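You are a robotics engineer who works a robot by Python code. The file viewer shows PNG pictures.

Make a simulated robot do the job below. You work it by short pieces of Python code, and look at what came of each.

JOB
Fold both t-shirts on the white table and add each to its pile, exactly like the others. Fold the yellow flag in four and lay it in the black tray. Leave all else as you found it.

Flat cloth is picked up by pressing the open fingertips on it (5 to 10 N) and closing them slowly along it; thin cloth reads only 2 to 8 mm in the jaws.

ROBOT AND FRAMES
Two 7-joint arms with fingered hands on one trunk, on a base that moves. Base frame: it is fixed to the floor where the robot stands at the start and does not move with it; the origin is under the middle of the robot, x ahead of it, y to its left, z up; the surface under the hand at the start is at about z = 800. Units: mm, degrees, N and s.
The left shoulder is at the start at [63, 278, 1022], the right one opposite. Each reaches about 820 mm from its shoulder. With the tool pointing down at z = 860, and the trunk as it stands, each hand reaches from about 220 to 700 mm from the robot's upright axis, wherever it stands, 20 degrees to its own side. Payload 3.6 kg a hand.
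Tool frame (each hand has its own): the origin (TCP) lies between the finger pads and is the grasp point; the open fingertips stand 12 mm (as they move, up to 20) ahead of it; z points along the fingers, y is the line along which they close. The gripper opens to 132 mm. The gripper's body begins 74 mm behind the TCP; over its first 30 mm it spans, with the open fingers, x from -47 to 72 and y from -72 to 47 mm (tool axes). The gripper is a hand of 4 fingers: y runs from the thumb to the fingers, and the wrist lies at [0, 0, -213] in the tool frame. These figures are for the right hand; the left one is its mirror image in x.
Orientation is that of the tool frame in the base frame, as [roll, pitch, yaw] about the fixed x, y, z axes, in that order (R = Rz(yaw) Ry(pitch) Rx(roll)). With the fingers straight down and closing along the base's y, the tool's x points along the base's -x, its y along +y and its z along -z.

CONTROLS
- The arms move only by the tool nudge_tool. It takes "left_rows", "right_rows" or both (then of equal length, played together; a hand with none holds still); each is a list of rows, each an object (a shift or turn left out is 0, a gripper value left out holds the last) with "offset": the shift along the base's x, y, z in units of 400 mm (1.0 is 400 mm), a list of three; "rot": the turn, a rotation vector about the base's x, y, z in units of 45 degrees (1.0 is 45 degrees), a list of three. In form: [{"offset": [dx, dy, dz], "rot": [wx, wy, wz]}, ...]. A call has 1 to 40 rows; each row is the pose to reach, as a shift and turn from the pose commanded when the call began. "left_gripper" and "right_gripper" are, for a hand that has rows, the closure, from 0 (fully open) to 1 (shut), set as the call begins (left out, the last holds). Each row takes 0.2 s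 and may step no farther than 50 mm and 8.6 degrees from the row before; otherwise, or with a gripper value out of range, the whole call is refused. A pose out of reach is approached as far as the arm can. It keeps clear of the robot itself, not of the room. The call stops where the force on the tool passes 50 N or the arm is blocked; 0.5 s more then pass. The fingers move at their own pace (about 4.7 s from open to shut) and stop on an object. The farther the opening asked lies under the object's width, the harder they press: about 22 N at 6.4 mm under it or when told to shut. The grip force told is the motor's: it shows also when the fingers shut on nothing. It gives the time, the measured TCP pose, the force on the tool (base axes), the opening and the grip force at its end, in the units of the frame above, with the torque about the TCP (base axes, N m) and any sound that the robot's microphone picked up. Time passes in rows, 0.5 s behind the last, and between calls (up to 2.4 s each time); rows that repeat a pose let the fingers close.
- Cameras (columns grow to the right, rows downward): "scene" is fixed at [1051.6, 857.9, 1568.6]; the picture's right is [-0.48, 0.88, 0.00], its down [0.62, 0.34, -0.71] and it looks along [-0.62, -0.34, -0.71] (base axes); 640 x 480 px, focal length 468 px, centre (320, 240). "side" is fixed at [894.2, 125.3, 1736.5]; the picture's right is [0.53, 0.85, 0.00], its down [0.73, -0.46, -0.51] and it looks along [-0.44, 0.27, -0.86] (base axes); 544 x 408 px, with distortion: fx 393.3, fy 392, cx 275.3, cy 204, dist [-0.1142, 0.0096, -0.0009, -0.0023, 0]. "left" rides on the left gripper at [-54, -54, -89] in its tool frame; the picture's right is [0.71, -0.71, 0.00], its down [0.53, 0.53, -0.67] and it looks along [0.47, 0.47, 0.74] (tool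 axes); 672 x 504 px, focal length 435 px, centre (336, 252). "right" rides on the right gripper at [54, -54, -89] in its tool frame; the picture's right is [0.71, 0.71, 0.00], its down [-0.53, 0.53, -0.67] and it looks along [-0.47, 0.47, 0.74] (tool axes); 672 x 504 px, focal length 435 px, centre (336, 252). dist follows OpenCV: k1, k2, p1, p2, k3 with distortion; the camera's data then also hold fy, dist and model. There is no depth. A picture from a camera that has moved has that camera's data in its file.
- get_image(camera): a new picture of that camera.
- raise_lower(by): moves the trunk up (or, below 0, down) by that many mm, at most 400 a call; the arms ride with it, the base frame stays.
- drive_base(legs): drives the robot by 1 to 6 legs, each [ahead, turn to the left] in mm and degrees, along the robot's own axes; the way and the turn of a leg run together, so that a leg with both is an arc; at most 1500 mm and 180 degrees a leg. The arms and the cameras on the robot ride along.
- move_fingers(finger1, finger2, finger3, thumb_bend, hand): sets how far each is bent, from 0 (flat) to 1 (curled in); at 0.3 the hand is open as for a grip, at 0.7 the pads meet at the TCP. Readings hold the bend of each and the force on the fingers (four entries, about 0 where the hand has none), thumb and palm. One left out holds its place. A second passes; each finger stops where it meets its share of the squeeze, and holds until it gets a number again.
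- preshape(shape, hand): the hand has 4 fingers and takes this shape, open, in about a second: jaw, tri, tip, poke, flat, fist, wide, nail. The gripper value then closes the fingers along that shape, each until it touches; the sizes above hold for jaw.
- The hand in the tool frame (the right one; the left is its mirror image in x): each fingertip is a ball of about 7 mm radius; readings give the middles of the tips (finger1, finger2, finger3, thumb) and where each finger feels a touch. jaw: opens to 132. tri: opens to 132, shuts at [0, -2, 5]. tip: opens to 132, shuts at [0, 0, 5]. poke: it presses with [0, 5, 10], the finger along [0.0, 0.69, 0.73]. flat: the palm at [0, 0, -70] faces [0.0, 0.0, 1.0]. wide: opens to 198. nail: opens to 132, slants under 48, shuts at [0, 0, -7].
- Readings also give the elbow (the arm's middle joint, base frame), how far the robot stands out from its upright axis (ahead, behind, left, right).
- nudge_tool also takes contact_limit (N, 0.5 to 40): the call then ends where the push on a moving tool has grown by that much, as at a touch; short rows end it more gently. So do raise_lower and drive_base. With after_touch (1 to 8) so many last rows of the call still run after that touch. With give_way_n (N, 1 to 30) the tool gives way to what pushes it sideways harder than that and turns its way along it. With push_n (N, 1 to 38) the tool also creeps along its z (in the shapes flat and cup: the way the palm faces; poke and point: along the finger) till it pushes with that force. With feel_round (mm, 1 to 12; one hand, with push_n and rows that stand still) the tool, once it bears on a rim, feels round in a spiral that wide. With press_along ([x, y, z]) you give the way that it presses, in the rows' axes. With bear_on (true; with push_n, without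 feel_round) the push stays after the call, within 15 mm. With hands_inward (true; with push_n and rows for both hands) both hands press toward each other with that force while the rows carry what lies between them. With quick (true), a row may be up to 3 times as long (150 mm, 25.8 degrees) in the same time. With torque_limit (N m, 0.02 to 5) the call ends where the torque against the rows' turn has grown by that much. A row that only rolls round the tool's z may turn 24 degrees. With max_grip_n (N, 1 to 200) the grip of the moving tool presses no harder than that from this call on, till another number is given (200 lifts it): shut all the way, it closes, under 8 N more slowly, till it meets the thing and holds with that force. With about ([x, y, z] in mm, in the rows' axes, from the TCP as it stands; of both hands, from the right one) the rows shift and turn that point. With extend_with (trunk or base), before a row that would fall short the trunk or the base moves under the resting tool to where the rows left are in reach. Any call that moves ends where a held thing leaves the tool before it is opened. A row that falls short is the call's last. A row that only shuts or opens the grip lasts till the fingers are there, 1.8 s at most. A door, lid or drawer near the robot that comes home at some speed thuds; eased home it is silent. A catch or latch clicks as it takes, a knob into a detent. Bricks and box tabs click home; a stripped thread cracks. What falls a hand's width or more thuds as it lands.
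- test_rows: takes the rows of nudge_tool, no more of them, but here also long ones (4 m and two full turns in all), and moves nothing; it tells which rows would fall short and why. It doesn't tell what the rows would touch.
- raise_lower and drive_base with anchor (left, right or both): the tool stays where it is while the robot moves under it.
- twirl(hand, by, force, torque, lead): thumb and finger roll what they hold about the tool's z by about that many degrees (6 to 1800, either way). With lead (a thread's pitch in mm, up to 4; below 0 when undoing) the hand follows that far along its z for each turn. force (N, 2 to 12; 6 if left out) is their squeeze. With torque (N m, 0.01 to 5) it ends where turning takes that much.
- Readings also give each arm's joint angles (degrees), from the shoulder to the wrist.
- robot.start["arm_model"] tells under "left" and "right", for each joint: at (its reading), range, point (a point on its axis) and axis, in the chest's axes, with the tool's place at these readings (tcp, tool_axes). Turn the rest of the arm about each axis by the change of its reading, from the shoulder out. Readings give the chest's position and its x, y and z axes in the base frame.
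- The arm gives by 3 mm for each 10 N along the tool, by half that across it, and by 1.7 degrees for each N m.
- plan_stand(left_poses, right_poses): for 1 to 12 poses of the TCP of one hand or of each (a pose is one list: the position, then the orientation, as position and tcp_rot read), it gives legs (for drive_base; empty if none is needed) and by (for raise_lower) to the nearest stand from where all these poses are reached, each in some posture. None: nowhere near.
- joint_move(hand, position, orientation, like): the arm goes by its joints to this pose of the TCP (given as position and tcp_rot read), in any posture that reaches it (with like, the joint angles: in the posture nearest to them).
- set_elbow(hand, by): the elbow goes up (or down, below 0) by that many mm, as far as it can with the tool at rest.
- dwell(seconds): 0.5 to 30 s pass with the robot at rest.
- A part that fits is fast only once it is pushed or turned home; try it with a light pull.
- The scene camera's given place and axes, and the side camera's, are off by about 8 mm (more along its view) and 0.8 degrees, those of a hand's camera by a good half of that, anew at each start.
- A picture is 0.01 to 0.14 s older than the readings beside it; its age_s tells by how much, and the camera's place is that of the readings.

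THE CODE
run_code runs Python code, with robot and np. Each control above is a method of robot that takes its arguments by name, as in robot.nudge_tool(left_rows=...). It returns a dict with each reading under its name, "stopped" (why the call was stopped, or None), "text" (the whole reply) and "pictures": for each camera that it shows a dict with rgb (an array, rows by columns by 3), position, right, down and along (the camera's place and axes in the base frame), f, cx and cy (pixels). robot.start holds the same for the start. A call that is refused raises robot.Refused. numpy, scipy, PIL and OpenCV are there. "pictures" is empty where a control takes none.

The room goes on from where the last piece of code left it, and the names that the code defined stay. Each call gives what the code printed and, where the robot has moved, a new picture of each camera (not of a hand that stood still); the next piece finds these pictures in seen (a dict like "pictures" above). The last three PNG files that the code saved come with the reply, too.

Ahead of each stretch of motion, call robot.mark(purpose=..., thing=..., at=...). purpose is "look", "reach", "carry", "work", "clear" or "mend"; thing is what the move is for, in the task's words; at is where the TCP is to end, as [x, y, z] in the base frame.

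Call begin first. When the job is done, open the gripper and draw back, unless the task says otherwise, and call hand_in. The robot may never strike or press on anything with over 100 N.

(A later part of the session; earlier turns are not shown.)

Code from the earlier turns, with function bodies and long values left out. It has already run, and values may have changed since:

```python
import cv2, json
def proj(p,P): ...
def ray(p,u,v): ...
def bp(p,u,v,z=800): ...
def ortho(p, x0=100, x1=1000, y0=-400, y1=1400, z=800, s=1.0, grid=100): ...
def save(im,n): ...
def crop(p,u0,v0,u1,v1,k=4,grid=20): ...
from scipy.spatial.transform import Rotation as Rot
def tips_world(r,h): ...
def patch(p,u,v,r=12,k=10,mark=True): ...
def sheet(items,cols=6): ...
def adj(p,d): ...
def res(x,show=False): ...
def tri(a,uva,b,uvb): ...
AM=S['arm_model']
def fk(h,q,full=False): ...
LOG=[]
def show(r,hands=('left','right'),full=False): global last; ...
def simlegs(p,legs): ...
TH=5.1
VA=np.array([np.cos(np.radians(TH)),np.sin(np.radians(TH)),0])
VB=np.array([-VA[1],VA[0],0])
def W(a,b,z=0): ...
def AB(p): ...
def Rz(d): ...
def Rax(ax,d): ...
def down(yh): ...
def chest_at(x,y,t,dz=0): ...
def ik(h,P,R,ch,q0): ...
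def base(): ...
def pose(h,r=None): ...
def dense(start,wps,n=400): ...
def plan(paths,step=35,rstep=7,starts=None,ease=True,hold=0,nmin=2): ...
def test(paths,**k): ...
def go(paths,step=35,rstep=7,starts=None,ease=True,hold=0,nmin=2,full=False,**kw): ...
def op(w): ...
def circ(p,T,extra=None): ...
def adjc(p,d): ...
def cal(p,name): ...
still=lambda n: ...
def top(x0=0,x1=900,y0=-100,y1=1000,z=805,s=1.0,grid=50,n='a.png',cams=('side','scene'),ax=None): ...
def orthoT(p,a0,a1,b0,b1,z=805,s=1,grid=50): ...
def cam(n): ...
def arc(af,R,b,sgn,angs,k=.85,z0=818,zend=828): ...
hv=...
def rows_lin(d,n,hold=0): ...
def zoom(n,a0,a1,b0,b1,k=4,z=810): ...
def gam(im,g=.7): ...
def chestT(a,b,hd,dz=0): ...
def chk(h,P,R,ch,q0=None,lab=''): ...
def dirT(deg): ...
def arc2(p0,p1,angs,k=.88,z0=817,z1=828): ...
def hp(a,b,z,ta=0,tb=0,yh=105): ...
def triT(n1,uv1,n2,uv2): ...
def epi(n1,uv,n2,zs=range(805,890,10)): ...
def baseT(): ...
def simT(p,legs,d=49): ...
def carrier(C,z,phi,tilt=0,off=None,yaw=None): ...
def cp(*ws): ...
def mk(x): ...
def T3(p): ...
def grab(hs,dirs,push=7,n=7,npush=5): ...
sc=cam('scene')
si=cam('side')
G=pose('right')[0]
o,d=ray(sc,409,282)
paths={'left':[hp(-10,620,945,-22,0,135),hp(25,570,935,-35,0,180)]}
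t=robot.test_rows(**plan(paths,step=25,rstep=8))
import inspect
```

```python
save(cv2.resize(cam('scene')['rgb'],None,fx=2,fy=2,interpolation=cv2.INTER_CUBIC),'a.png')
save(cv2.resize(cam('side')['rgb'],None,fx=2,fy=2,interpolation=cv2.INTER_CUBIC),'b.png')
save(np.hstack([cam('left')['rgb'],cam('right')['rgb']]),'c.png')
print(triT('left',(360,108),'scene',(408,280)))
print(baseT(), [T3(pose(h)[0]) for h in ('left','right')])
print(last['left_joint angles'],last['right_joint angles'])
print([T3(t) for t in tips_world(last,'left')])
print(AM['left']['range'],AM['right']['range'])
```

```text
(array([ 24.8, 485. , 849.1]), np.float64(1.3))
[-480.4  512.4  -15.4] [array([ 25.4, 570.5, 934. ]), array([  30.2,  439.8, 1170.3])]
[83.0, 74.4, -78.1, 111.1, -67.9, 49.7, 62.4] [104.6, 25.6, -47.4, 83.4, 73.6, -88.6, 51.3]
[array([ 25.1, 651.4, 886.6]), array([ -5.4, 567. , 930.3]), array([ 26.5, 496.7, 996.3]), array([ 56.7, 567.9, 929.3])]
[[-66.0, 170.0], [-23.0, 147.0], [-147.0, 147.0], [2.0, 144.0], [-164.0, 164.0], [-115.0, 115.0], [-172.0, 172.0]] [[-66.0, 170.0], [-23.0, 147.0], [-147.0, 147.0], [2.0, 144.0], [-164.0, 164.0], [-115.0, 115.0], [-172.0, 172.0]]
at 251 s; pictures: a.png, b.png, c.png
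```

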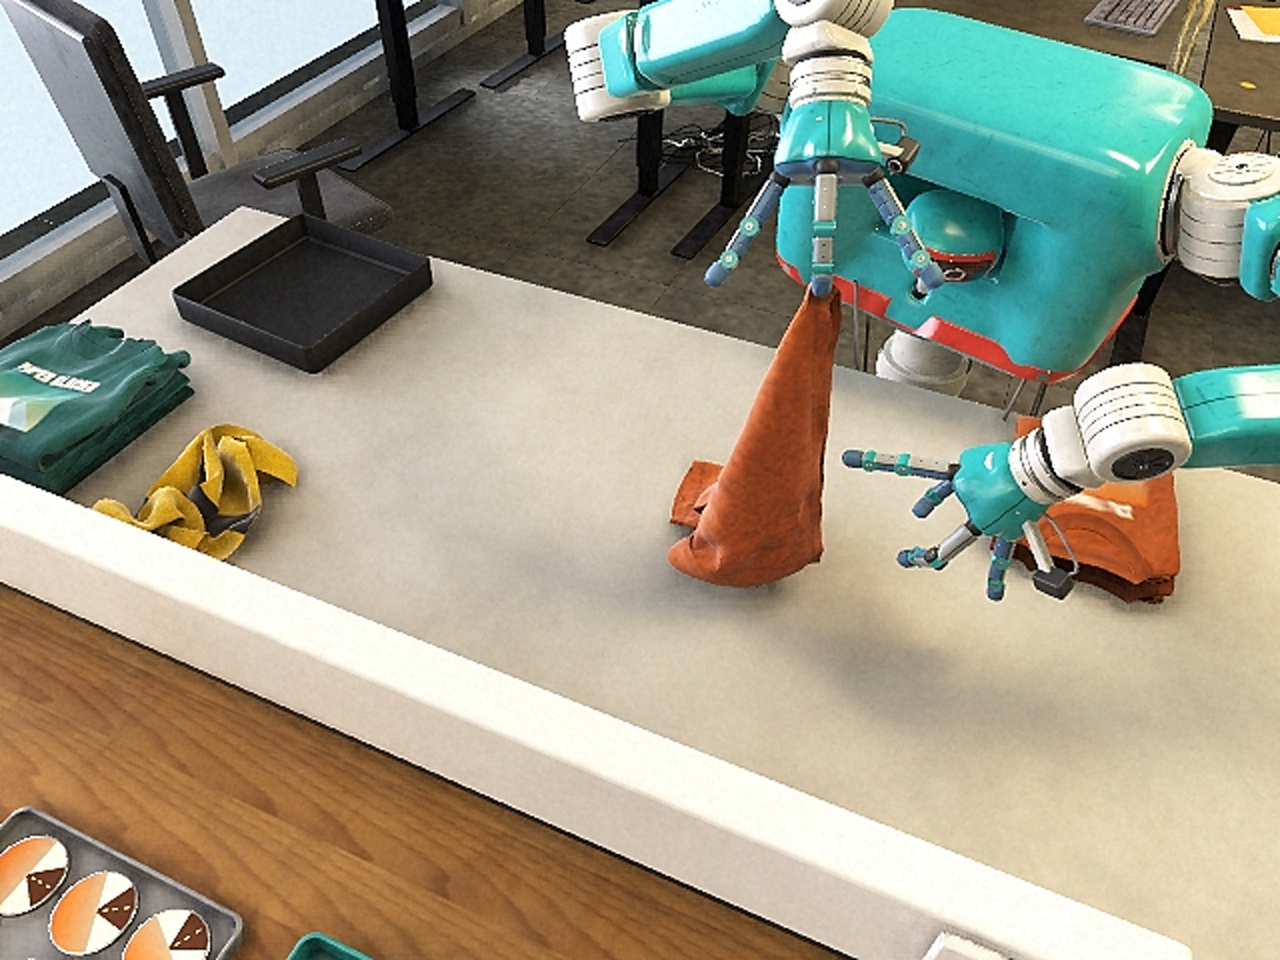

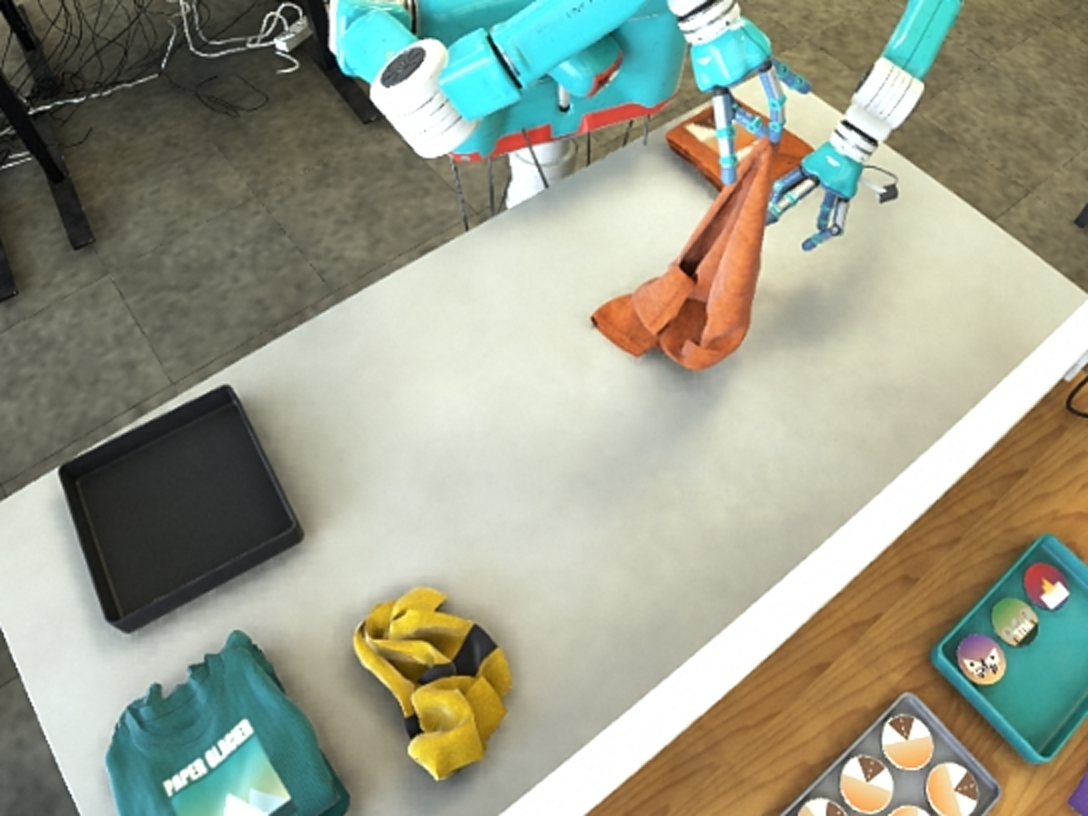

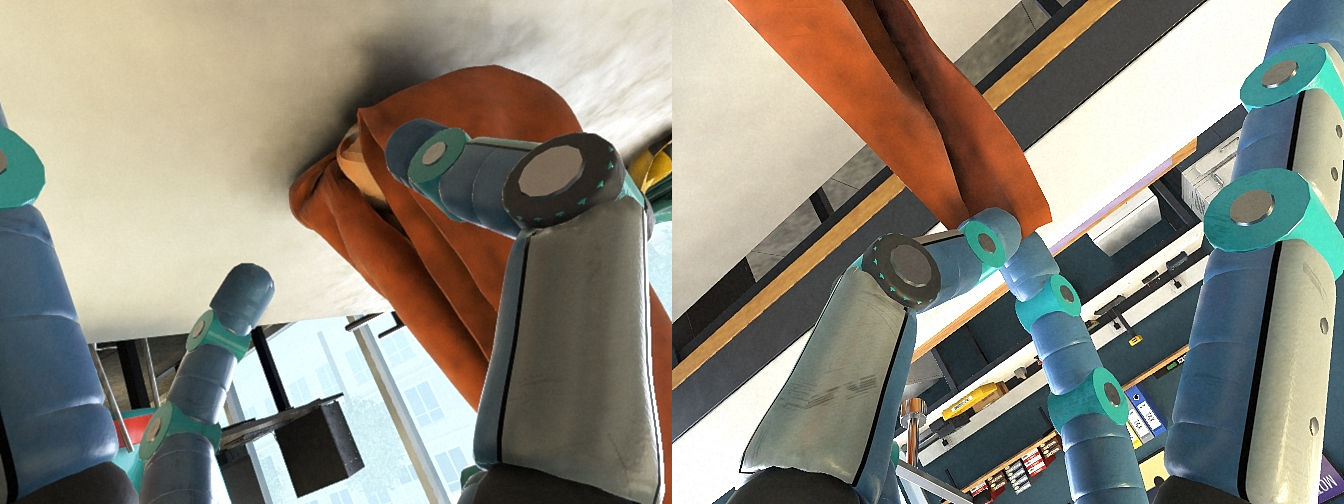

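```python
def desc(L,h):
    P=np.array(L[h+'_position']);R=Rot.from_euler('xyz',L[h+'_tcp_rot'],degrees=True).as_matrix()
    z=R[:,2];y=R[:,1]
    return '%s z(%.2f,%.2f) yh%4.0f w%3.0f'%(np.r_[AB(P),P[2]].round().astype(int),z@VA,z@VB,np.degrees(np.arctan2(y@VB,y@VA)),L[h+'_grip_width'])
for L in LOG:
    try:
        b=L.get('robot x, y, heading')
        print('%5.0f'%L['time_s'],np.r_[AB(np.array(b,float)),b[2]-TH].round().astype(int),int(L['chest position'][2]),'| L',desc(L,'left'),'| R',desc(L,'right'))
    except Exception as e: print('x',e)
print(last['text'][-900:])
```

```text
5   -7] 1009 | L [137 362 816] z(0.00,0.00) yh-180 w  0 | R [ 40   7 818] z(0.02,0.00) yh  -0 w  0
   55 [-492  265   -7] 1007 | L [-123  361  828] z(0.25,-0.00) yh 180 w  0 | R [-70   6 822] z(0.41,-0.00) yh  16 w  0
   57 [-492  265   -7] 1007 | L [-151  366  832] z(0.14,-0.00) yh 180 w  0 | R [-76   3 829] z(0.41,-0.01) yh  16 w  0
   58 [-492  265   -7] 1007 | L [-162  366  839] z(0.14,-0.00) yh 180 w 42 | R [-90   3 834] z(0.41,-0.01) yh  16 w 42
   60 [-492  265   -7] 1010 | L [-170  400  904] z(-0.00,0.01) yh 155 w 41 | R [-95  30 915] z(0.00,0.00) yh  35 w 42
   62 [-492  245   17] 1010 | L [-250  500  905] z(-0.00,0.00) yh 179 w 41 | R [-32 192 916] z(0.00,0.00) yh  59 w 42
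   65 [-492  245   17] 1011 | L [-174  463  838] z(-0.00,0.00) yh 105 w 41 | R [-20 449 837] z(-0.00,0.00) yh 105 w 42
   66 [-492  245   17] 1011 | L [-175  460  821] z(0.00,-0.00) yh 105 w 41 | R [-20 445 821] z(0.00,-0.00) yh 105 w 42
   67 [-492  245   17] 1011 | L [-175  459  817] z(0.01,-0.01) yh 105 w 42 | R [-20 444 816] z(0.01,-0.01) yh 105 w 43
   70 [-492  245   17] 1011 | L [-171  445  817] z(0.01,-0.00) yh 105 w  1 | R [-16 430 817] z(0.00,-0.00) yh 105 w  0
   76 [-492  245   17] 1010 | L [-181  223  998] z(-0.01,0.00) yh 105 w  1 | R [-24 217 992] z(-0.00,-0.00) yh 105 w  0
   82 [-486  275  -11] 1010 | L [-186  223  999] z(-0.01,-0.00) yh 105 w  1 | R [-28 215 992] z(-0.00,0.00) yh 104 w  0
   86 [-486  275  -11] 1010 | L [-185   96  953] z(0.00,0.00) yh 105 w  1 | R [-28  96 948] z(-0.00,0.00) yh 105 w  0
   90 [-495  294  -28] 1011 | L [-188   98  953] z(-0.00,0.00) yh 105 w  1 | R [-30  98 948] z(-0.00,0.00) yh 105 w  0
   92 [-495  294  -28] 1011 | L [-188   37  829] z(0.00,-0.00) yh 105 w  1 | R [-30  38 830] z(-0.00,-0.00) yh 105 w  0
   97 [-495  294  -28] 1011 | L [-186   77  841] z(-0.00,0.26) yh 106 w  1 | R [-28  73 840] z(0.00,0.53) yh 108 w  0
  103 [-495  294  -28] 1010 | L [-187  103  844] z(-0.00,0.37) yh 106 w  1 | R [-29 100 844] z(0.00,0.53) yh 107 w  0
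  104 [-495  294  -28] 1010 | L [-186   85  843] z(0.00,0.33) yh 106 w  1 | R [-27  82 842] z(0.00,0.53) yh 108 w  0
  107 [-495  294  -28] 1012 | L [-190   10  857] z(0.00,-0.08) yh 105 w 54 | R [-25   7 856] z(-0.00,0.14) yh 105 w 54
  109 [-495  294  -28] 1012 | L [-178   51  840] z(-0.01,0.07) yh 105 w 54 | R [-33  57 840] z(0.00,0.10) yh 105 w 54
  112 [-495  294  -28] 1012 | L [-177   40  842] z(0.00,0.05) yh 105 w  0 | R [-30  44 841] z(-0.00,0.13) yh 105 w  0
  114 [-495  294  -28] 1012 | L [-188   14  835] z(0.00,-0.05) yh 105 w  0 | R [-22  16 836] z(0.00,0.43) yh 107 w  0
  117 [-495  294  -28] 1012 | L [-186  -21  869] z(0.00,-0.17) yh 105 w 60 | R [-17  -8 869] z(-0.00,-0.00) yh 105 w 59
  119 [-495  294  -28] 1091 | L [-185  -20  947] z(0.00,-0.17) yh 105 w 60 | R [-18  -8 948] z(-0.00,-0.00) yh 105 w 59
  132 [-677 -246   10] 1090 | L [-241 -304  948] z(0.11,-0.14) yh 143 w 60 | R [-116 -191  949] z(0.00,-0.00) yh 143 w 59
  135 [-479 -236   28] 1090 | L [ -43 -158  949] z(0.14,-0.10) yh 161 w 60 | R [ 40 -11 949] z(0.00,-0.00) yh 161 w 59
  138 [-479 -236   28] 1090 | L [-174  -14  836] z(0.00,0.03) yh 118 w 46 | R [-25  12 836] z(-0.00,0.05) yh 118 w 46
  139 [-479 -236   28] 1090 | L [-174  -14  824] z(-0.00,0.04) yh 118 w 46 | R [-25  14 824] z(-0.00,0.05) yh 118 w 46
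  141 [-479 -236   28] 1090 | L [-174  -15  819] z(0.00,0.04) yh 118 w 48 | R [-26  15 818] z(-0.00,0.06) yh 118 w 46
  143 [-479 -236   28] 1090 | L [-179   -4  818] z(0.00,0.04) yh 118 w 14 | R [-31  25 816] z(-0.00,0.05) yh 118 w 15
  146 [-479 -236   28] 1090 | L [-183   19  898] z(-0.00,0.00) yh 118 w 13 | R [-32  46 897] z(0.01,-0.00) yh 118 w 15
  149 [-479 -236   28] 1090 | L [-100   47 1086] z(0.35,0.40) yh  73 w 13 | R [  20  -47 1093] z(0.35,0.40) yh  73 w 15
  152 [-474 -202  -13] 1090 | L [  -1 -242 1086] z(0.53,0.06) yh  31 w 13 | R [  27 -391 1093] z(0.53,0.06) yh  31 w 15
  158 [-474 -202  -13] 1090 | L [ 209 -321 1031] z(0.70,-0.07) yh  23 w 13 | R [ 201 -473 1040] z(0.70,-0.08) yh  23 w 15
  163 [-474 -202  -13] 1090 | L [  70 -326  864] z(0.05,-0.00) yh  22 w 13 | R [  85 -476  863] z(0.05,-0.00) yh  23 w 14
  164 [-474 -202  -13] 1090 | L [  72 -324  863] z(0.05,-0.00) yh  22 w 13 | R [  74 -479  862] z(0.05,0.00) yh  23 w 14
  166 [-474 -202  -13] 1089 | L [  56 -330  859] z(0.06,-0.00) yh  22 w 59 | R [  56 -487  860] z(0.06,0.00) yh  23 w 60
  168 [-474 -202  -13] 1090 | L [   4 -300  938] z(0.05,-0.00) yh  22 w 57 | R [   6 -467  938] z(0.05,-0.00) yh  23 w 56
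  180 [-559  504    5] 1090 | L [-73 559 939] z(0.05,0.01) yh  41 w 57 | R [-20 401 938] z(0.05,0.02) yh  41 w 56
  183 [-480  512  -15] 1090 | L [ -3 400 938] z(0.05,-0.01) yh  21 w 57 | R [ -6 233 938] z(0.05,-0.00) yh  21 w 56
  187 [-480  512  -15] 1090 | L [178 715 935] z(0.14,-0.00) yh 175 w 45 | R [ -7 233 938] z(0.05,-0.00) yh  21 w 56
  190 [-480  512  -15] 1090 | L [187 690 865] z(-0.07,0.00) yh  89 w 37 | R [ -7 233 938] z(0.05,-0.00) yh  21 w 56
  192 [-480  512  -15] 1090 | L [186 690 838] z(-0.07,0.00) yh  90 w 37 | R [ -7 233 938] z(0.05,-0.00) yh  21 w 56
  193 [-480  512  -15] 1090 | L [188 691 829] z(-0.07,-0.01) yh  90 w 37 | R [ -7 233 938] z(0.05,-0.00) yh  21 w 56
  196 [-480  512  -15] 1090 | L [188 698 828] z(-0.07,-0.01) yh  90 w  0 | R [ -7 233 938] z(0.05,-0.00) yh  21 w 56
  198 [-480  512  -15] 1090 | L [188 712 876] z(-0.05,-0.42) yh  90 w 38 | R [ -7 233 938] z(0.05,-0.00) yh  21 w 56
  200 [-480  512  -15] 1090 | L [187 688 842] z(-0.05,-0.57) yh  90 w 49 | R [ -7 233 938] z(0.05,-0.00) yh  21 w 56
  203 [-480  512  -15] 1090 | L [185 686 850] z(-0.05,-0.57) yh  90 w  0 | R [ -7 233 938] z(0.05,-0.00) yh  21 w 56
  205 [-480  512  -15] 1090 | L [160 680 930] z(0.05,-0.38) yh  96 w  0 | R [ -7 233 938] z(0.05,-0.00) yh  21 w 56
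  210 [-480  512  -15] 1090 | L [  40  469 1390] z(0.88,0.00) yh 169 w  0 | R [ -7 233 938] z(0.05,-0.00) yh  21 w 56
  220 [-480  512  -15] 1090 | L [  90  330 1340] z(0.38,-0.79) yh 100 w  0 | R [ -7 233 938] z(0.05,-0.00) yh  21 w 56
  229 [-480  512  -15] 1090 | L [-121  545  852] z(-0.00,-0.57) yh  90 w  0 | R [-110  -70  980] z(0.00,0.00) yh  30 w 56
  230 [-480  512  -15] 1090 | L [-120  549  846] z(-0.00,-0.57) yh  90 w 42 | R [-110  -70  980] z(0.00,0.00) yh  30 w 56
  234 [-480  512  -15] 1090 | L [-50 650 950] z(-0.00,-0.21) yh  90 w 41 | R [-62 412 850] z(-0.00,-0.00) yh  18 w 37
  236 [-480  512  -15] 1090 | L [-50 650 950] z(-0.00,-0.21) yh  90 w 41 | R [-64 416 820] z(-0.00,-0.00) yh  18 w 37
  237 [-480  512  -15] 1090 | L [-51 650 950] z(-0.00,-0.21) yh  90 w 41 | R [-64 416 815] z(-0.01,-0.00) yh  18 w 37
  241 [-480  512  -15] 1090 | L [-50 650 950] z(-0.00,-0.21) yh  90 w 41 | R [-66 416 816] z(0.01,0.00) yh  18 w  0
  245 [-480  512  -15] 1091 | L [-50 650 950] z(-0.00,-0.21) yh  90 w 41 | R [ -41  380 1054] z(0.25,0.17) yh  16 w  0
  247 [-480  512  -15] 1091 | L [-50 650 950] z(-0.00,-0.21) yh  90 w 41 | R [  30  439 1170] z(0.59,0.25) yh   9 w  0
  251 [-480  512  -15] 1089 | L [ 25 570 934] z(-0.01,-0.57) yh-180 w 50 | R [  30  440 1170] z(0.59,0.25) yh   9 w  0
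[83.0, 74.4, -78.1, 111.1, -67.9, 49.7, 62.4]
left_elbow: [259.2, 1182.0, 1152.0]
right_position: [438.0, 688.7, 1170.3]
right_tcp_rot: [141.0, -6.7, 109.8]
right_contact_force: [-1.0, 0.8, -1.2]
right_torque: [-0.05, -0.11, -0.08]
right_grip_width: 0.0
right_gripper_force: 21.9
right_shape: tip
right_bend: [0.19, 0.7, 0.19, 0.7]
right_finger forces: [0.0, 0.0, 0.1, 0.0, 0.1, 0.1]
right_fingertips: [[83.4, 0.1, 0.2], [0.8, 3.6, 6.8], [-82.2, -0.1, 1.4], [0.6, -3.9, 5.2]]
right_joint angles: [104.6, 25.6, -47.4, 83.4, 73.6, -88.6, 51.3]
right_elbow: [226.0, 388.1, 1197.9]
left joints allow a turn about the tool's z of: [240.0, -160.0]
trunk travel left (down, up): [-367.0, 308.0]
robot x, y, heading: [-77.1, 715.7, -10.3]
stands out: [560.0, 260.0, 590.0, 350.0]
chest position: [-62.6, 713.6, 1089.7]
chest axes: [[0.983, -0.1754, -0.0544], [0.1756, 0.9845, 0.0], [0.0536, -0.0095, 0.9985]]
at 251 s; pictures: none, as the robot has not moved
```

```python
for L in LOG:
    if L['time_s']>58: break
    b=L.get('robot x, y, heading')
    print('%3.0f'%L['time_s'],np.r_[AB(np.array(b,float)),b[2]-TH].round().astype(int),int(L['chest position'][2]),'|L',desc(L,'left'),'|R',desc(L,'right'))
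top(-400,400,-300,900,805,0.9,50,'a.png',ax='h')
```

```text
1 [-470 -206   -5] 1009 |L [ -22  164 1005] z(-0.00,-0.01) yh  85 w132 |R [-113 -246  952] z(0.00,0.00) yh  84 w132
  2 [-470 -206   -5] 1009 |L [ -22  164 1005] z(0.00,-0.01) yh  85 w132 |R [-113 -246  952] z(0.00,0.00) yh  84 w132
  7 [-840 -239   41] 1009 |L [-801  341 1005] z(0.01,-0.00) yh 130 w132 |R [-571  -10  953] z(-0.00,0.00) yh 130 w132
 14 [-650  274    0] 1009 |L [-241  682 1005] z(0.00,-0.01) yh  90 w132 |R [-296  266  953] z(0.00,0.00) yh  90 w132
 18 [-650  274    0] 1009 |L [-268  371  846] z(-0.00,0.00) yh 180 w 42 |R [-172   17  844] z(-0.00,-0.01) yh   0 w 42
 20 [-650  274    0] 1009 |L [-269  372  824] z(-0.00,0.00) yh 180 w 42 |R [-170   17  825] z(-0.00,0.01) yh   0 w 42
 21 [-650  274    0] 1009 |L [-270  372  820] z(-0.00,-0.00) yh-180 w 42 |R [-169   17  815] z(0.01,0.01) yh   0 w 43
 23 [-650  274    0] 1009 |L [-269  372  815] z(0.01,0.00) yh-180 w 41 |R [-170   17  816] z(0.01,0.01) yh   0 w 43
 27 [-650  274    0] 1009 |L [-270  372  817] z(-0.00,-0.00) yh-180 w  0 |R [-170   17  816] z(0.00,0.01) yh   0 w  0
 30 [-650  274    0] 1009 |L [-364  372  841] z(0.00,0.01) yh 180 w  0 |R [-268   17  836] z(-0.00,-0.01) yh   0 w  0
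 39 [-650  274    0] 1009 |L [-58 371 827] z(0.00,-0.00) yh-180 w  0 |R [-164   15  828] z(-0.31,0.00) yh -23 w  0
 41 [-650  274    0] 1009 |L [-62 371 832] z(0.00,-0.00) yh 180 w 42 |R [-152   15  832] z(-0.31,0.00) yh -23 w 44
 42 [-650  274    0] 1009 |L [-44 369 900] z(-0.01,-0.00) yh-180 w 42 |R [-104    8  900] z(0.00,-0.00) yh  -0 w 44
 44 [-492  265   -7] 1009 |L [122 291 901] z(-0.01,0.00) yh 173 w 42 |R [ 20 -60 900] z(0.00,-0.00) yh  -7 w 44
 46 [-492  265   -7] 1009 |L [156 363 834] z(0.00,0.00) yh 180 w 42 |R [ 57   6 834] z(-0.01,0.00) yh   0 w 44
 47 [-492  265   -7] 1009 |L [156 362 819] z(0.00,0.00) yh-180 w 42 |R [ 55   6 819] z(0.01,-0.00) yh   0 w 44
 48 [-492  265   -7] 1009 |L [155 362 814] z(0.00,0.00) yh-180 w 42 |R [ 55   6 815] z(0.00,-0.00) yh   0 w 43
 51 [-492  265   -7] 1009 |L [137 362 816] z(0.00,0.00) yh-180 w  0 |R [ 40   7 818] z(0.02,0.00) yh  -0 w  0
 55 [-492  265   -7] 1007 |L [-123  361  828] z(0.25,-0.00) yh 180 w  0 |R [-70   6 822] z(0.41,-0.00) yh  16 w  0
 57 [-492  265   -7] 1007 |L [-151  366  832] z(0.14,-0.00) yh 180 w  0 |R [-76   3 829] z(0.41,-0.01) yh  16 w  0
 58 [-492  265   -7] 1007 |L [-162  366  839] z(0.14,-0.00) yh 180 w 42 |R [-90   3 834] z(0.41,-0.01) yh  16 w 42
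at 251 s; pictures: none, as the robot has not moved
```

```python
paths={'left':[hp(25,548,960,-86,0,180)],'right':[hp(30,440,1260,18,-36,18)]}
t=robot.test_rows(**plan(paths));print(t['text'][:600])
ch=chestT(*baseT(),80)
chk('left',*paths['left'][0],ch);chk('left',*hp(25,455,955,-88,0,180),ch);chk('right',*paths['right'][0],ch)
```

```text
every row is in reach
left fingertips at the last pose, as now bent (base frame): [[422.0, 809.0, 868.0], [392.0, 788.0, 960.0], [422.0, 798.0, 1057.0], [454.0, 793.0, 960.0]]
right fingertips at the last pose, as now bent (base frame): [[410.0, 766.0, 1270.0], [444.0, 691.0, 1257.0], [465.0, 612.0, 1249.0], [437.0, 689.0, 1254.0]]
 left [ 37.  69. -39. 110. -22.  32.   1.] err 0.2 elbow [-151.  990.] 997 wrist [ 25. 760.] 975
 left [ 44.  53. -43. 106. -41.  25.  16.] err 0.1 elbow [-115.  921.] 952 wrist [ 25. 668.] 963
 right [118.  24. -43.  70.  78. -94.  45.] err 0.2 elbow [-211.  186.] 1250 wrist [-95. 387.] 1424
at 251 s; pictures: scene, side
```

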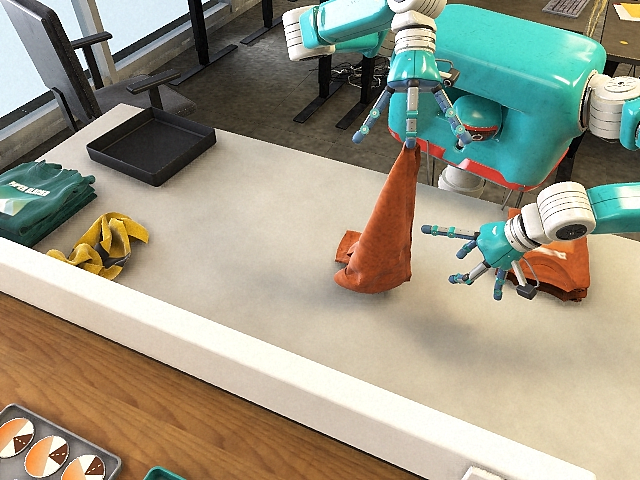

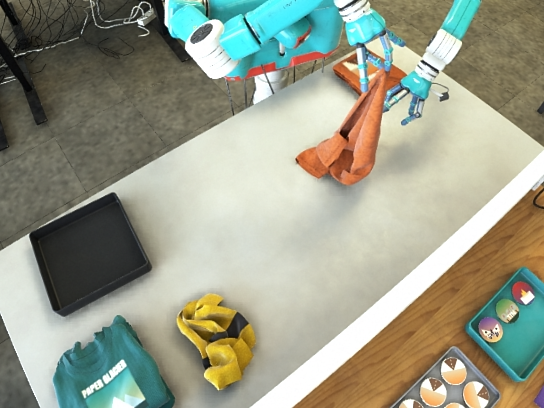

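```python
robot.mark(purpose='reach',thing='orange t-shirt',at=W(25,460,955).tolist())
r=go(paths,full=True)
save(np.hstack([crop(cam('scene'),320,60,520,320,3)[:756],cv2.resize(cam('left')['rgb'],None,fx=1.5,fy=1.5)]),'a.png')
```

```text
t 253.6 stopped None base [-77.1, 715.7, -10.3] chest [-62.8, 713.6, 1089.7]
  left [423.1, 795.7, 960.9] [-177.1, -86.2, -87.7] F [-4.1, -3.2, -3.6] w 50.4 gf 0.0
    tips [[-93.5, 0.0, -6.8], [0.7, 30.8, 5.2], [96.1, -0.6, -9.6], [-0.4, -31.3, 5.1]] bend [0.07, 0.55, 0.05, 0.55] ff [0.1, 0.0, 0.0, 0.1, 0.1, 0.0] 
    q [35.3, 65.1, -39.0, 107.2, -26.2, 33.4, 4.8] elbow [201.9, 1216.0, 988.9]
  right [437.5, 688.3, 1259.7] [140.6, -6.9, 109.4] F [-0.5, 0.9, -1.6] w 0.0 gf 22.3
    tips [[83.4, 0.1, 0.2], [0.8, 3.6, 6.8], [-83.2, -0.4, 1.8], [0.6, -3.9, 5.2]] bend [0.19, 0.7, 0.19, 0.7] ff [0.0, 0.0, 0.1, 0.0, 0.0, 0.0] 
    q [115.3, 23.5, -43.3, 67.9, 77.7, -93.3, 43.8] elbow [209.0, 418.9, 1251.8]
  >> ["left joints allow a turn about the tool's z of: [210.0, -240.0]", "right joints allow a turn about the tool's z of: [130.0, -210.0]"]
at 254 s; pictures: scene, right, left, side, a.png
```

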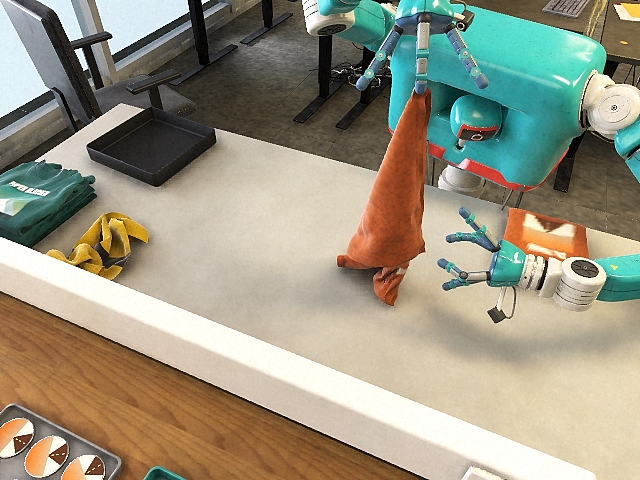

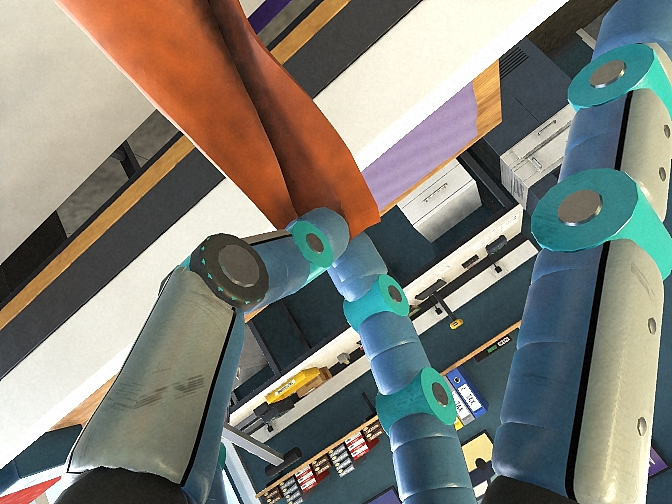

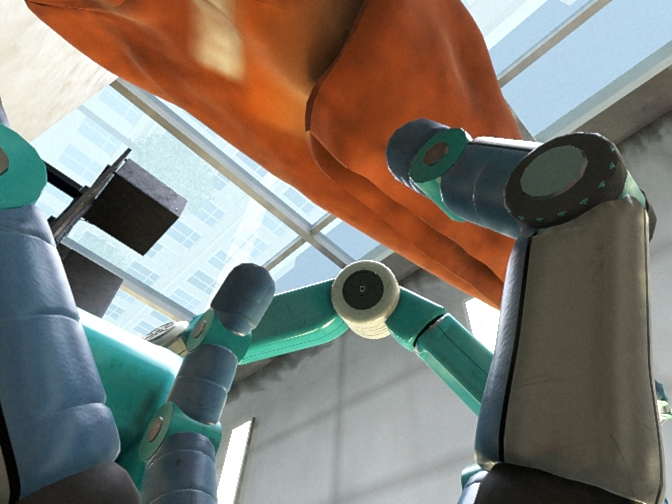

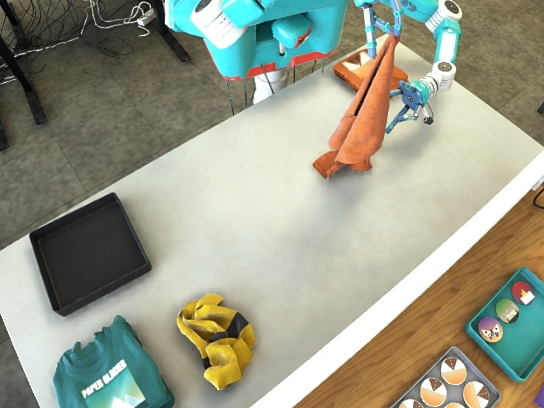

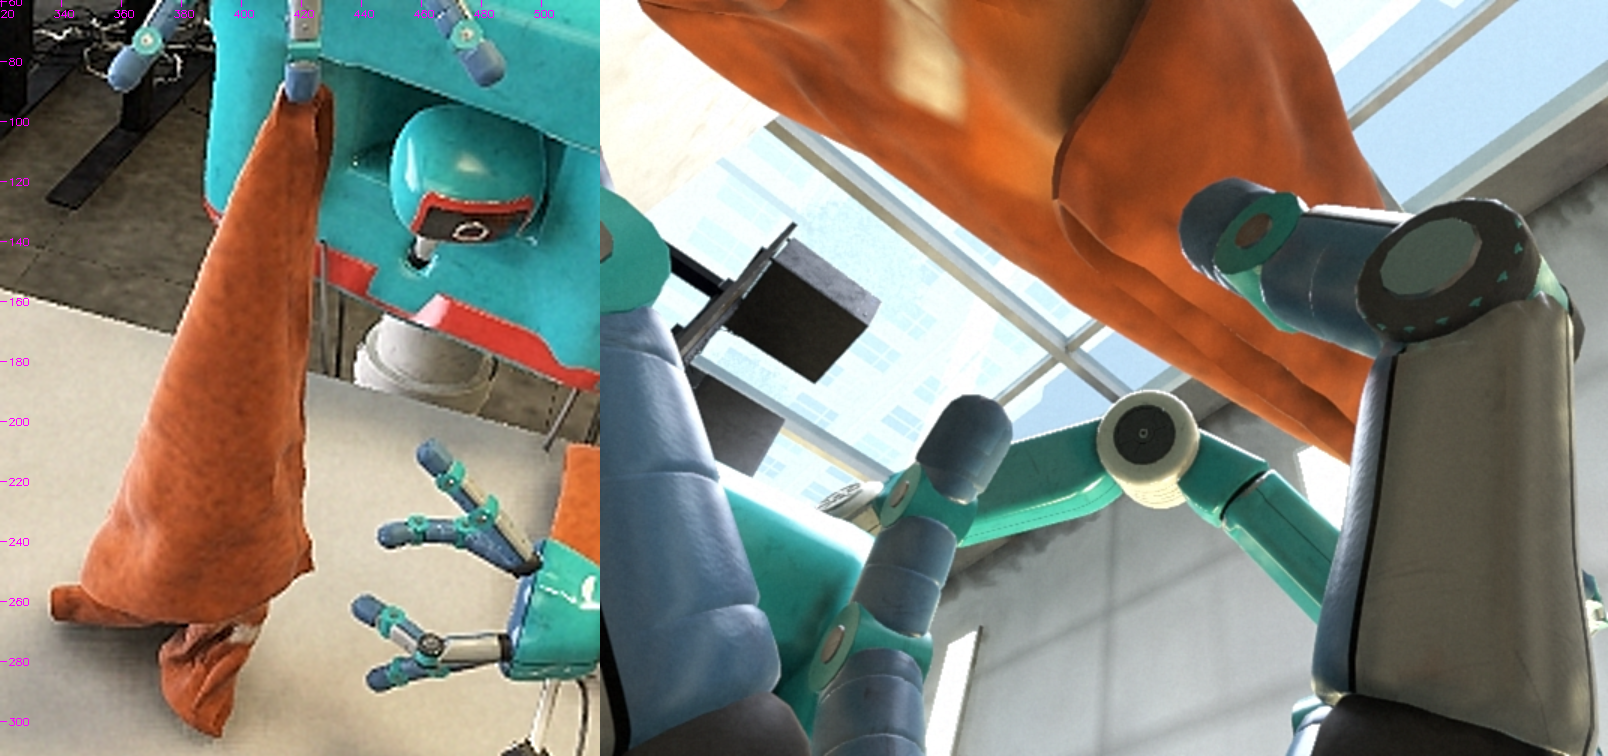

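```python
print(triT('left',(306,132),'scene',(423,250)))
print(triT('left',(304,122),'scene',(423,250)))
save(np.hstack([crop(cam('scene'),385,190,465,290,8),crop(cam('left'),240,0,440,200,4)]),'a.png')
pl=cam('left');ps=cam('scene')
for uv in [(306,132),(312,100),(330,62),(360,15),(340,168),(380,200),(420,228)]:
    o,d=ray(pl,*uv) if True else None
    print(uv,[ (T3(o+d*s).round(), proj(ps,np.array([o+d*s]))[0].round()) for s in (160,180,200,220)])
```

```text
(array([ 27.1, 500.6, 946.5]), np.float64(4.0))
(array([ 27.6, 499.8, 945.1]), np.float64(0.9))
(306, 132) [(array([ 21., 490., 950.]), array([420., 244.])), (array([ 14., 472., 954.]), array([411., 237.])), (array([  7., 454., 958.]), array([404., 230.])), (array([ -0., 436., 963.]), array([396., 224.]))]
(312, 100) [(array([ 30., 486., 945.]), array([416., 248.])), (array([ 24., 468., 948.]), array([407., 242.])), (array([ 18., 449., 952.]), array([399., 236.])), (array([ 12., 430., 955.]), array([390., 229.]))]
(330, 62) [(array([ 42., 482., 941.]), array([411., 254.])), (array([ 38., 463., 944.]), array([402., 248.])), (array([ 33., 444., 947.]), array([393., 242.])), (array([ 29., 424., 950.]), array([384., 236.]))]
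(360, 15) [(array([ 59., 479., 938.]), array([407., 260.])), (array([ 56., 459., 941.]), array([397., 255.])), (array([ 54., 439., 943.]), array([388., 250.])), (array([ 51., 420., 946.]), array([378., 245.]))]
(340, 168) [(array([ 22., 495., 967.]), array([423., 239.])), (array([ 15., 477., 973.]), array([416., 231.])), (array([  8., 460., 980.]), array([408., 223.])), (array([  1., 442., 986.]), array([400., 216.]))]
(380, 200) [(array([ 26., 501., 984.]), array([428., 234.])), (array([ 19., 484., 993.]), array([420., 226.])), (array([  12.,  467., 1001.]), array([413., 217.])), (array([   6.,  450., 1009.]), array([406., 209.]))]
(420, 228) [(array([  31.,  508., 1000.]), array([432., 231.])), (array([  25.,  491., 1010.]), array([425., 222.])), (array([  19.,  475., 1020.]), array([418., 213.])), (array([  13.,  459., 1031.]), array([411., 204.]))]
at 254 s; pictures: a.png
```

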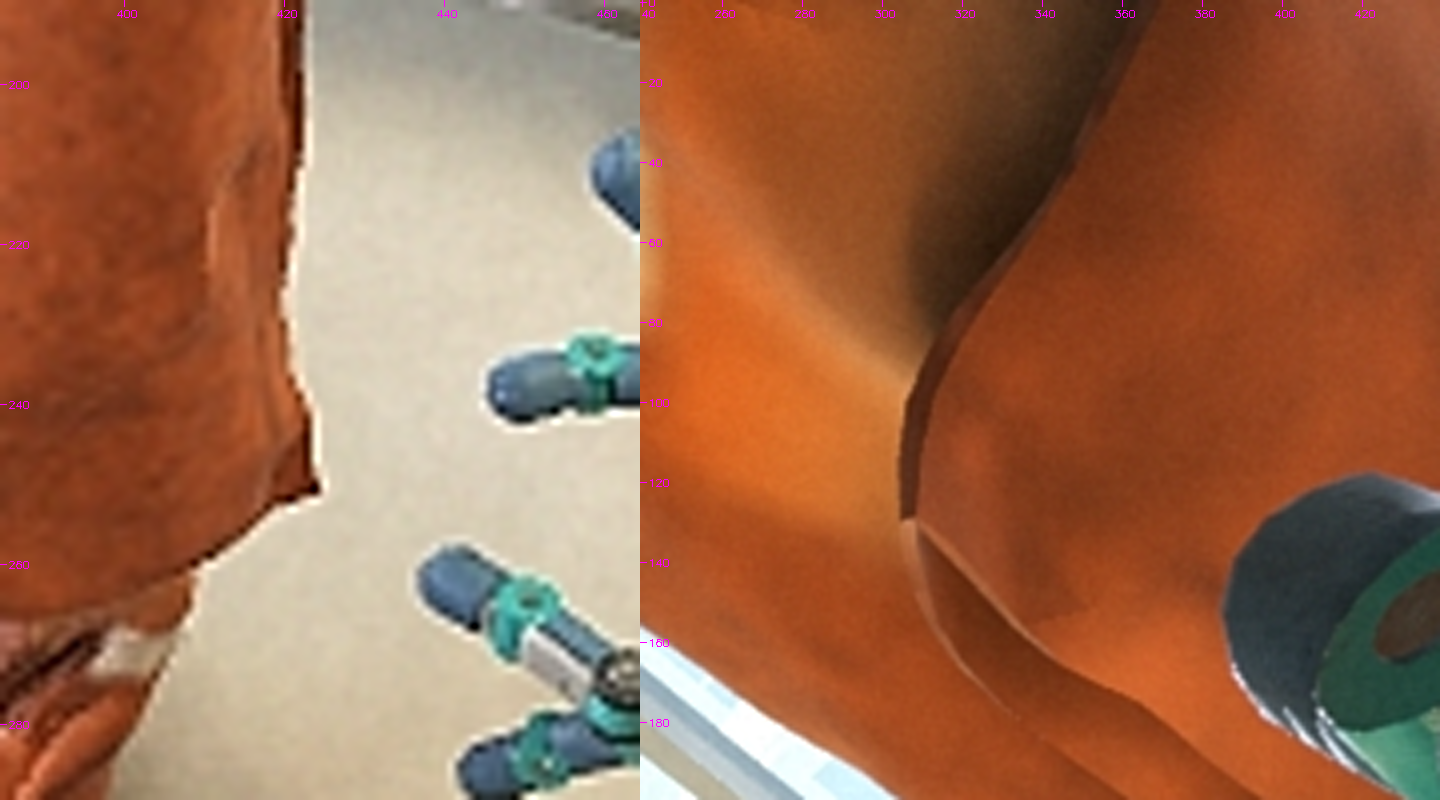

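```python
Rl=Rax([0,0,1],20)@hp(0,0,0,-86,0,180)[1]
paths={'left':[(W(22,520,962),Rax([0,0,1],14)@hp(0,0,0,-86,0,180)[1]),(W(34,484,962),Rl)]}
r=go(paths,step=20,rstep=5,left_gripper=op(42),full=True)
print([T3(t).round() for t in tips_world(last,'left')])
save(np.hstack([crop(cam('scene'),385,190,485,290,7)[:700],cv2.resize(cam('left')['rgb'],None,fx=1.5,fy=1.5)[:700]]),'a.png')
```

```text
t 255.9 stopped None base [-77.1, 715.7, -10.3] chest [-62.6, 713.5, 1089.7]
  left [437.0, 732.7, 961.3] [-179.3, -86.0, -65.6] F [-4.9, -2.5, -3.1] w 41.7 gf 0.1
    tips [[-92.0, 0.4, -5.8], [-0.1, 28.3, 6.2], [97.1, -0.7, -10.1], [-0.3, -28.3, 4.7]] bend [0.09, 0.57, 0.05, 0.57] ff [0.1, 0.1, 0.0, 0.1, 0.1, 0.1] 
    q [49.3, 64.5, -59.9, 120.0, -29.8, -9.1, 11.4] elbow [241.0, 1192.1, 1016.3]
  >> ["left joints allow a turn about the tool's z of: [240.0, -300.0]"]
[array([ 29., 495., 870.]), array([  9., 468., 961.]), array([  33.,  487., 1059.]), array([ 61., 489., 961.])]
at 256 s; pictures: scene, left, side, a.png
```

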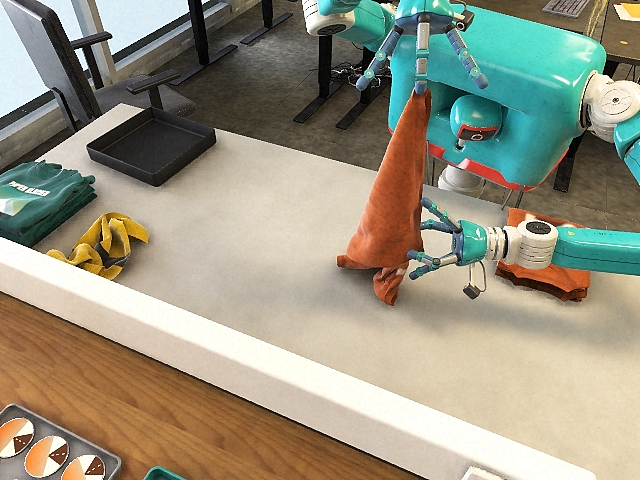

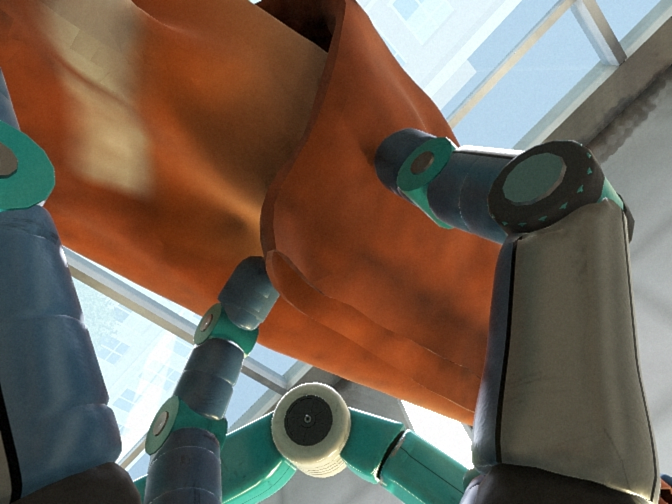

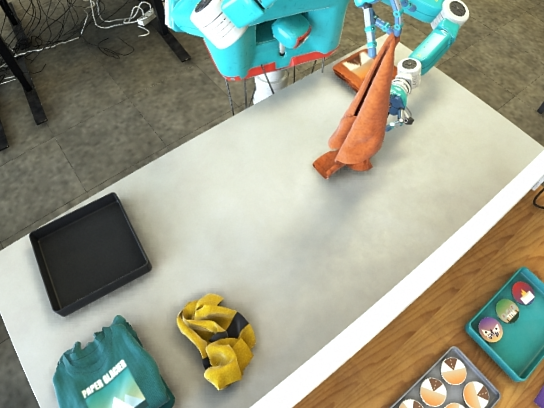

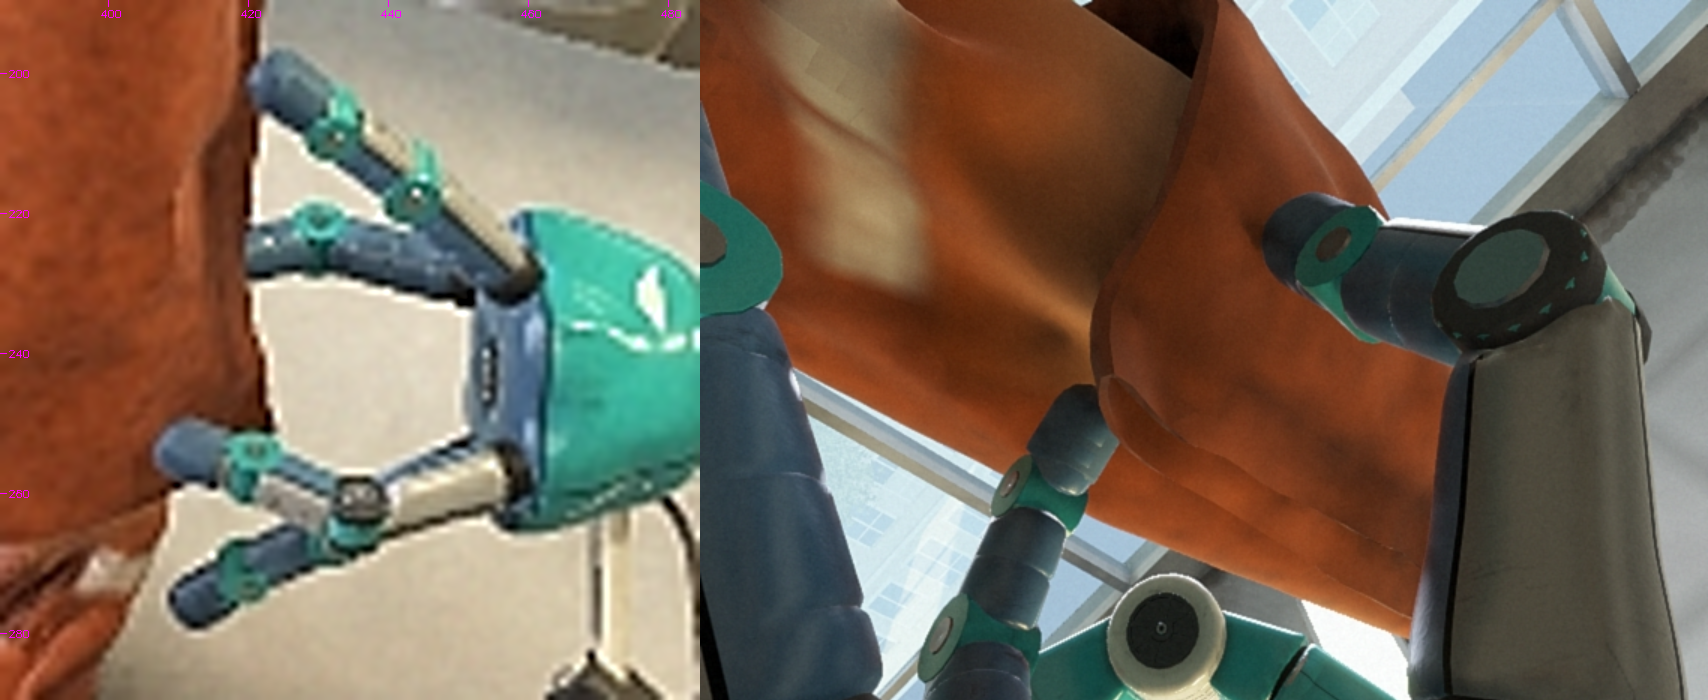

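```python
d=W(2,-4,0)-W(0,0,0)
r=show(robot.nudge_tool(left_rows=rows_lin(d,2,7),left_gripper=1),hands=['left'],full=True)
save(np.hstack([crop(cam('scene'),385,190,485,290,7)[:700],cv2.resize(cam('left')['rgb'],None,fx=1.5,fy=1.5)[:700]]),'a.png')
```

```text
t 258.2 stopped None base [-77.1, 715.7, -10.3] chest [-62.7, 713.6, 1089.7]
  left [440.1, 729.4, 961.3] [-179.1, -86.0, -65.8] F [-5.0, -2.5, -2.9] w 0.0 gf 22.0
    tips [[-93.5, 0.4, -7.4], [-0.9, 7.3, 10.6], [93.9, 0.5, -7.2], [0.0, -5.9, 8.3]] bend [0.08, 0.65, 0.08, 0.7] ff [0.0, 0.1, 0.1, 0.0, 0.0, 0.0] 
    q [50.1, 63.9, -60.4, 119.2, -29.6, -9.1, 11.3] elbow [244.1, 1189.0, 1016.0]
at 258 s; pictures: scene, left, side, a.png
```

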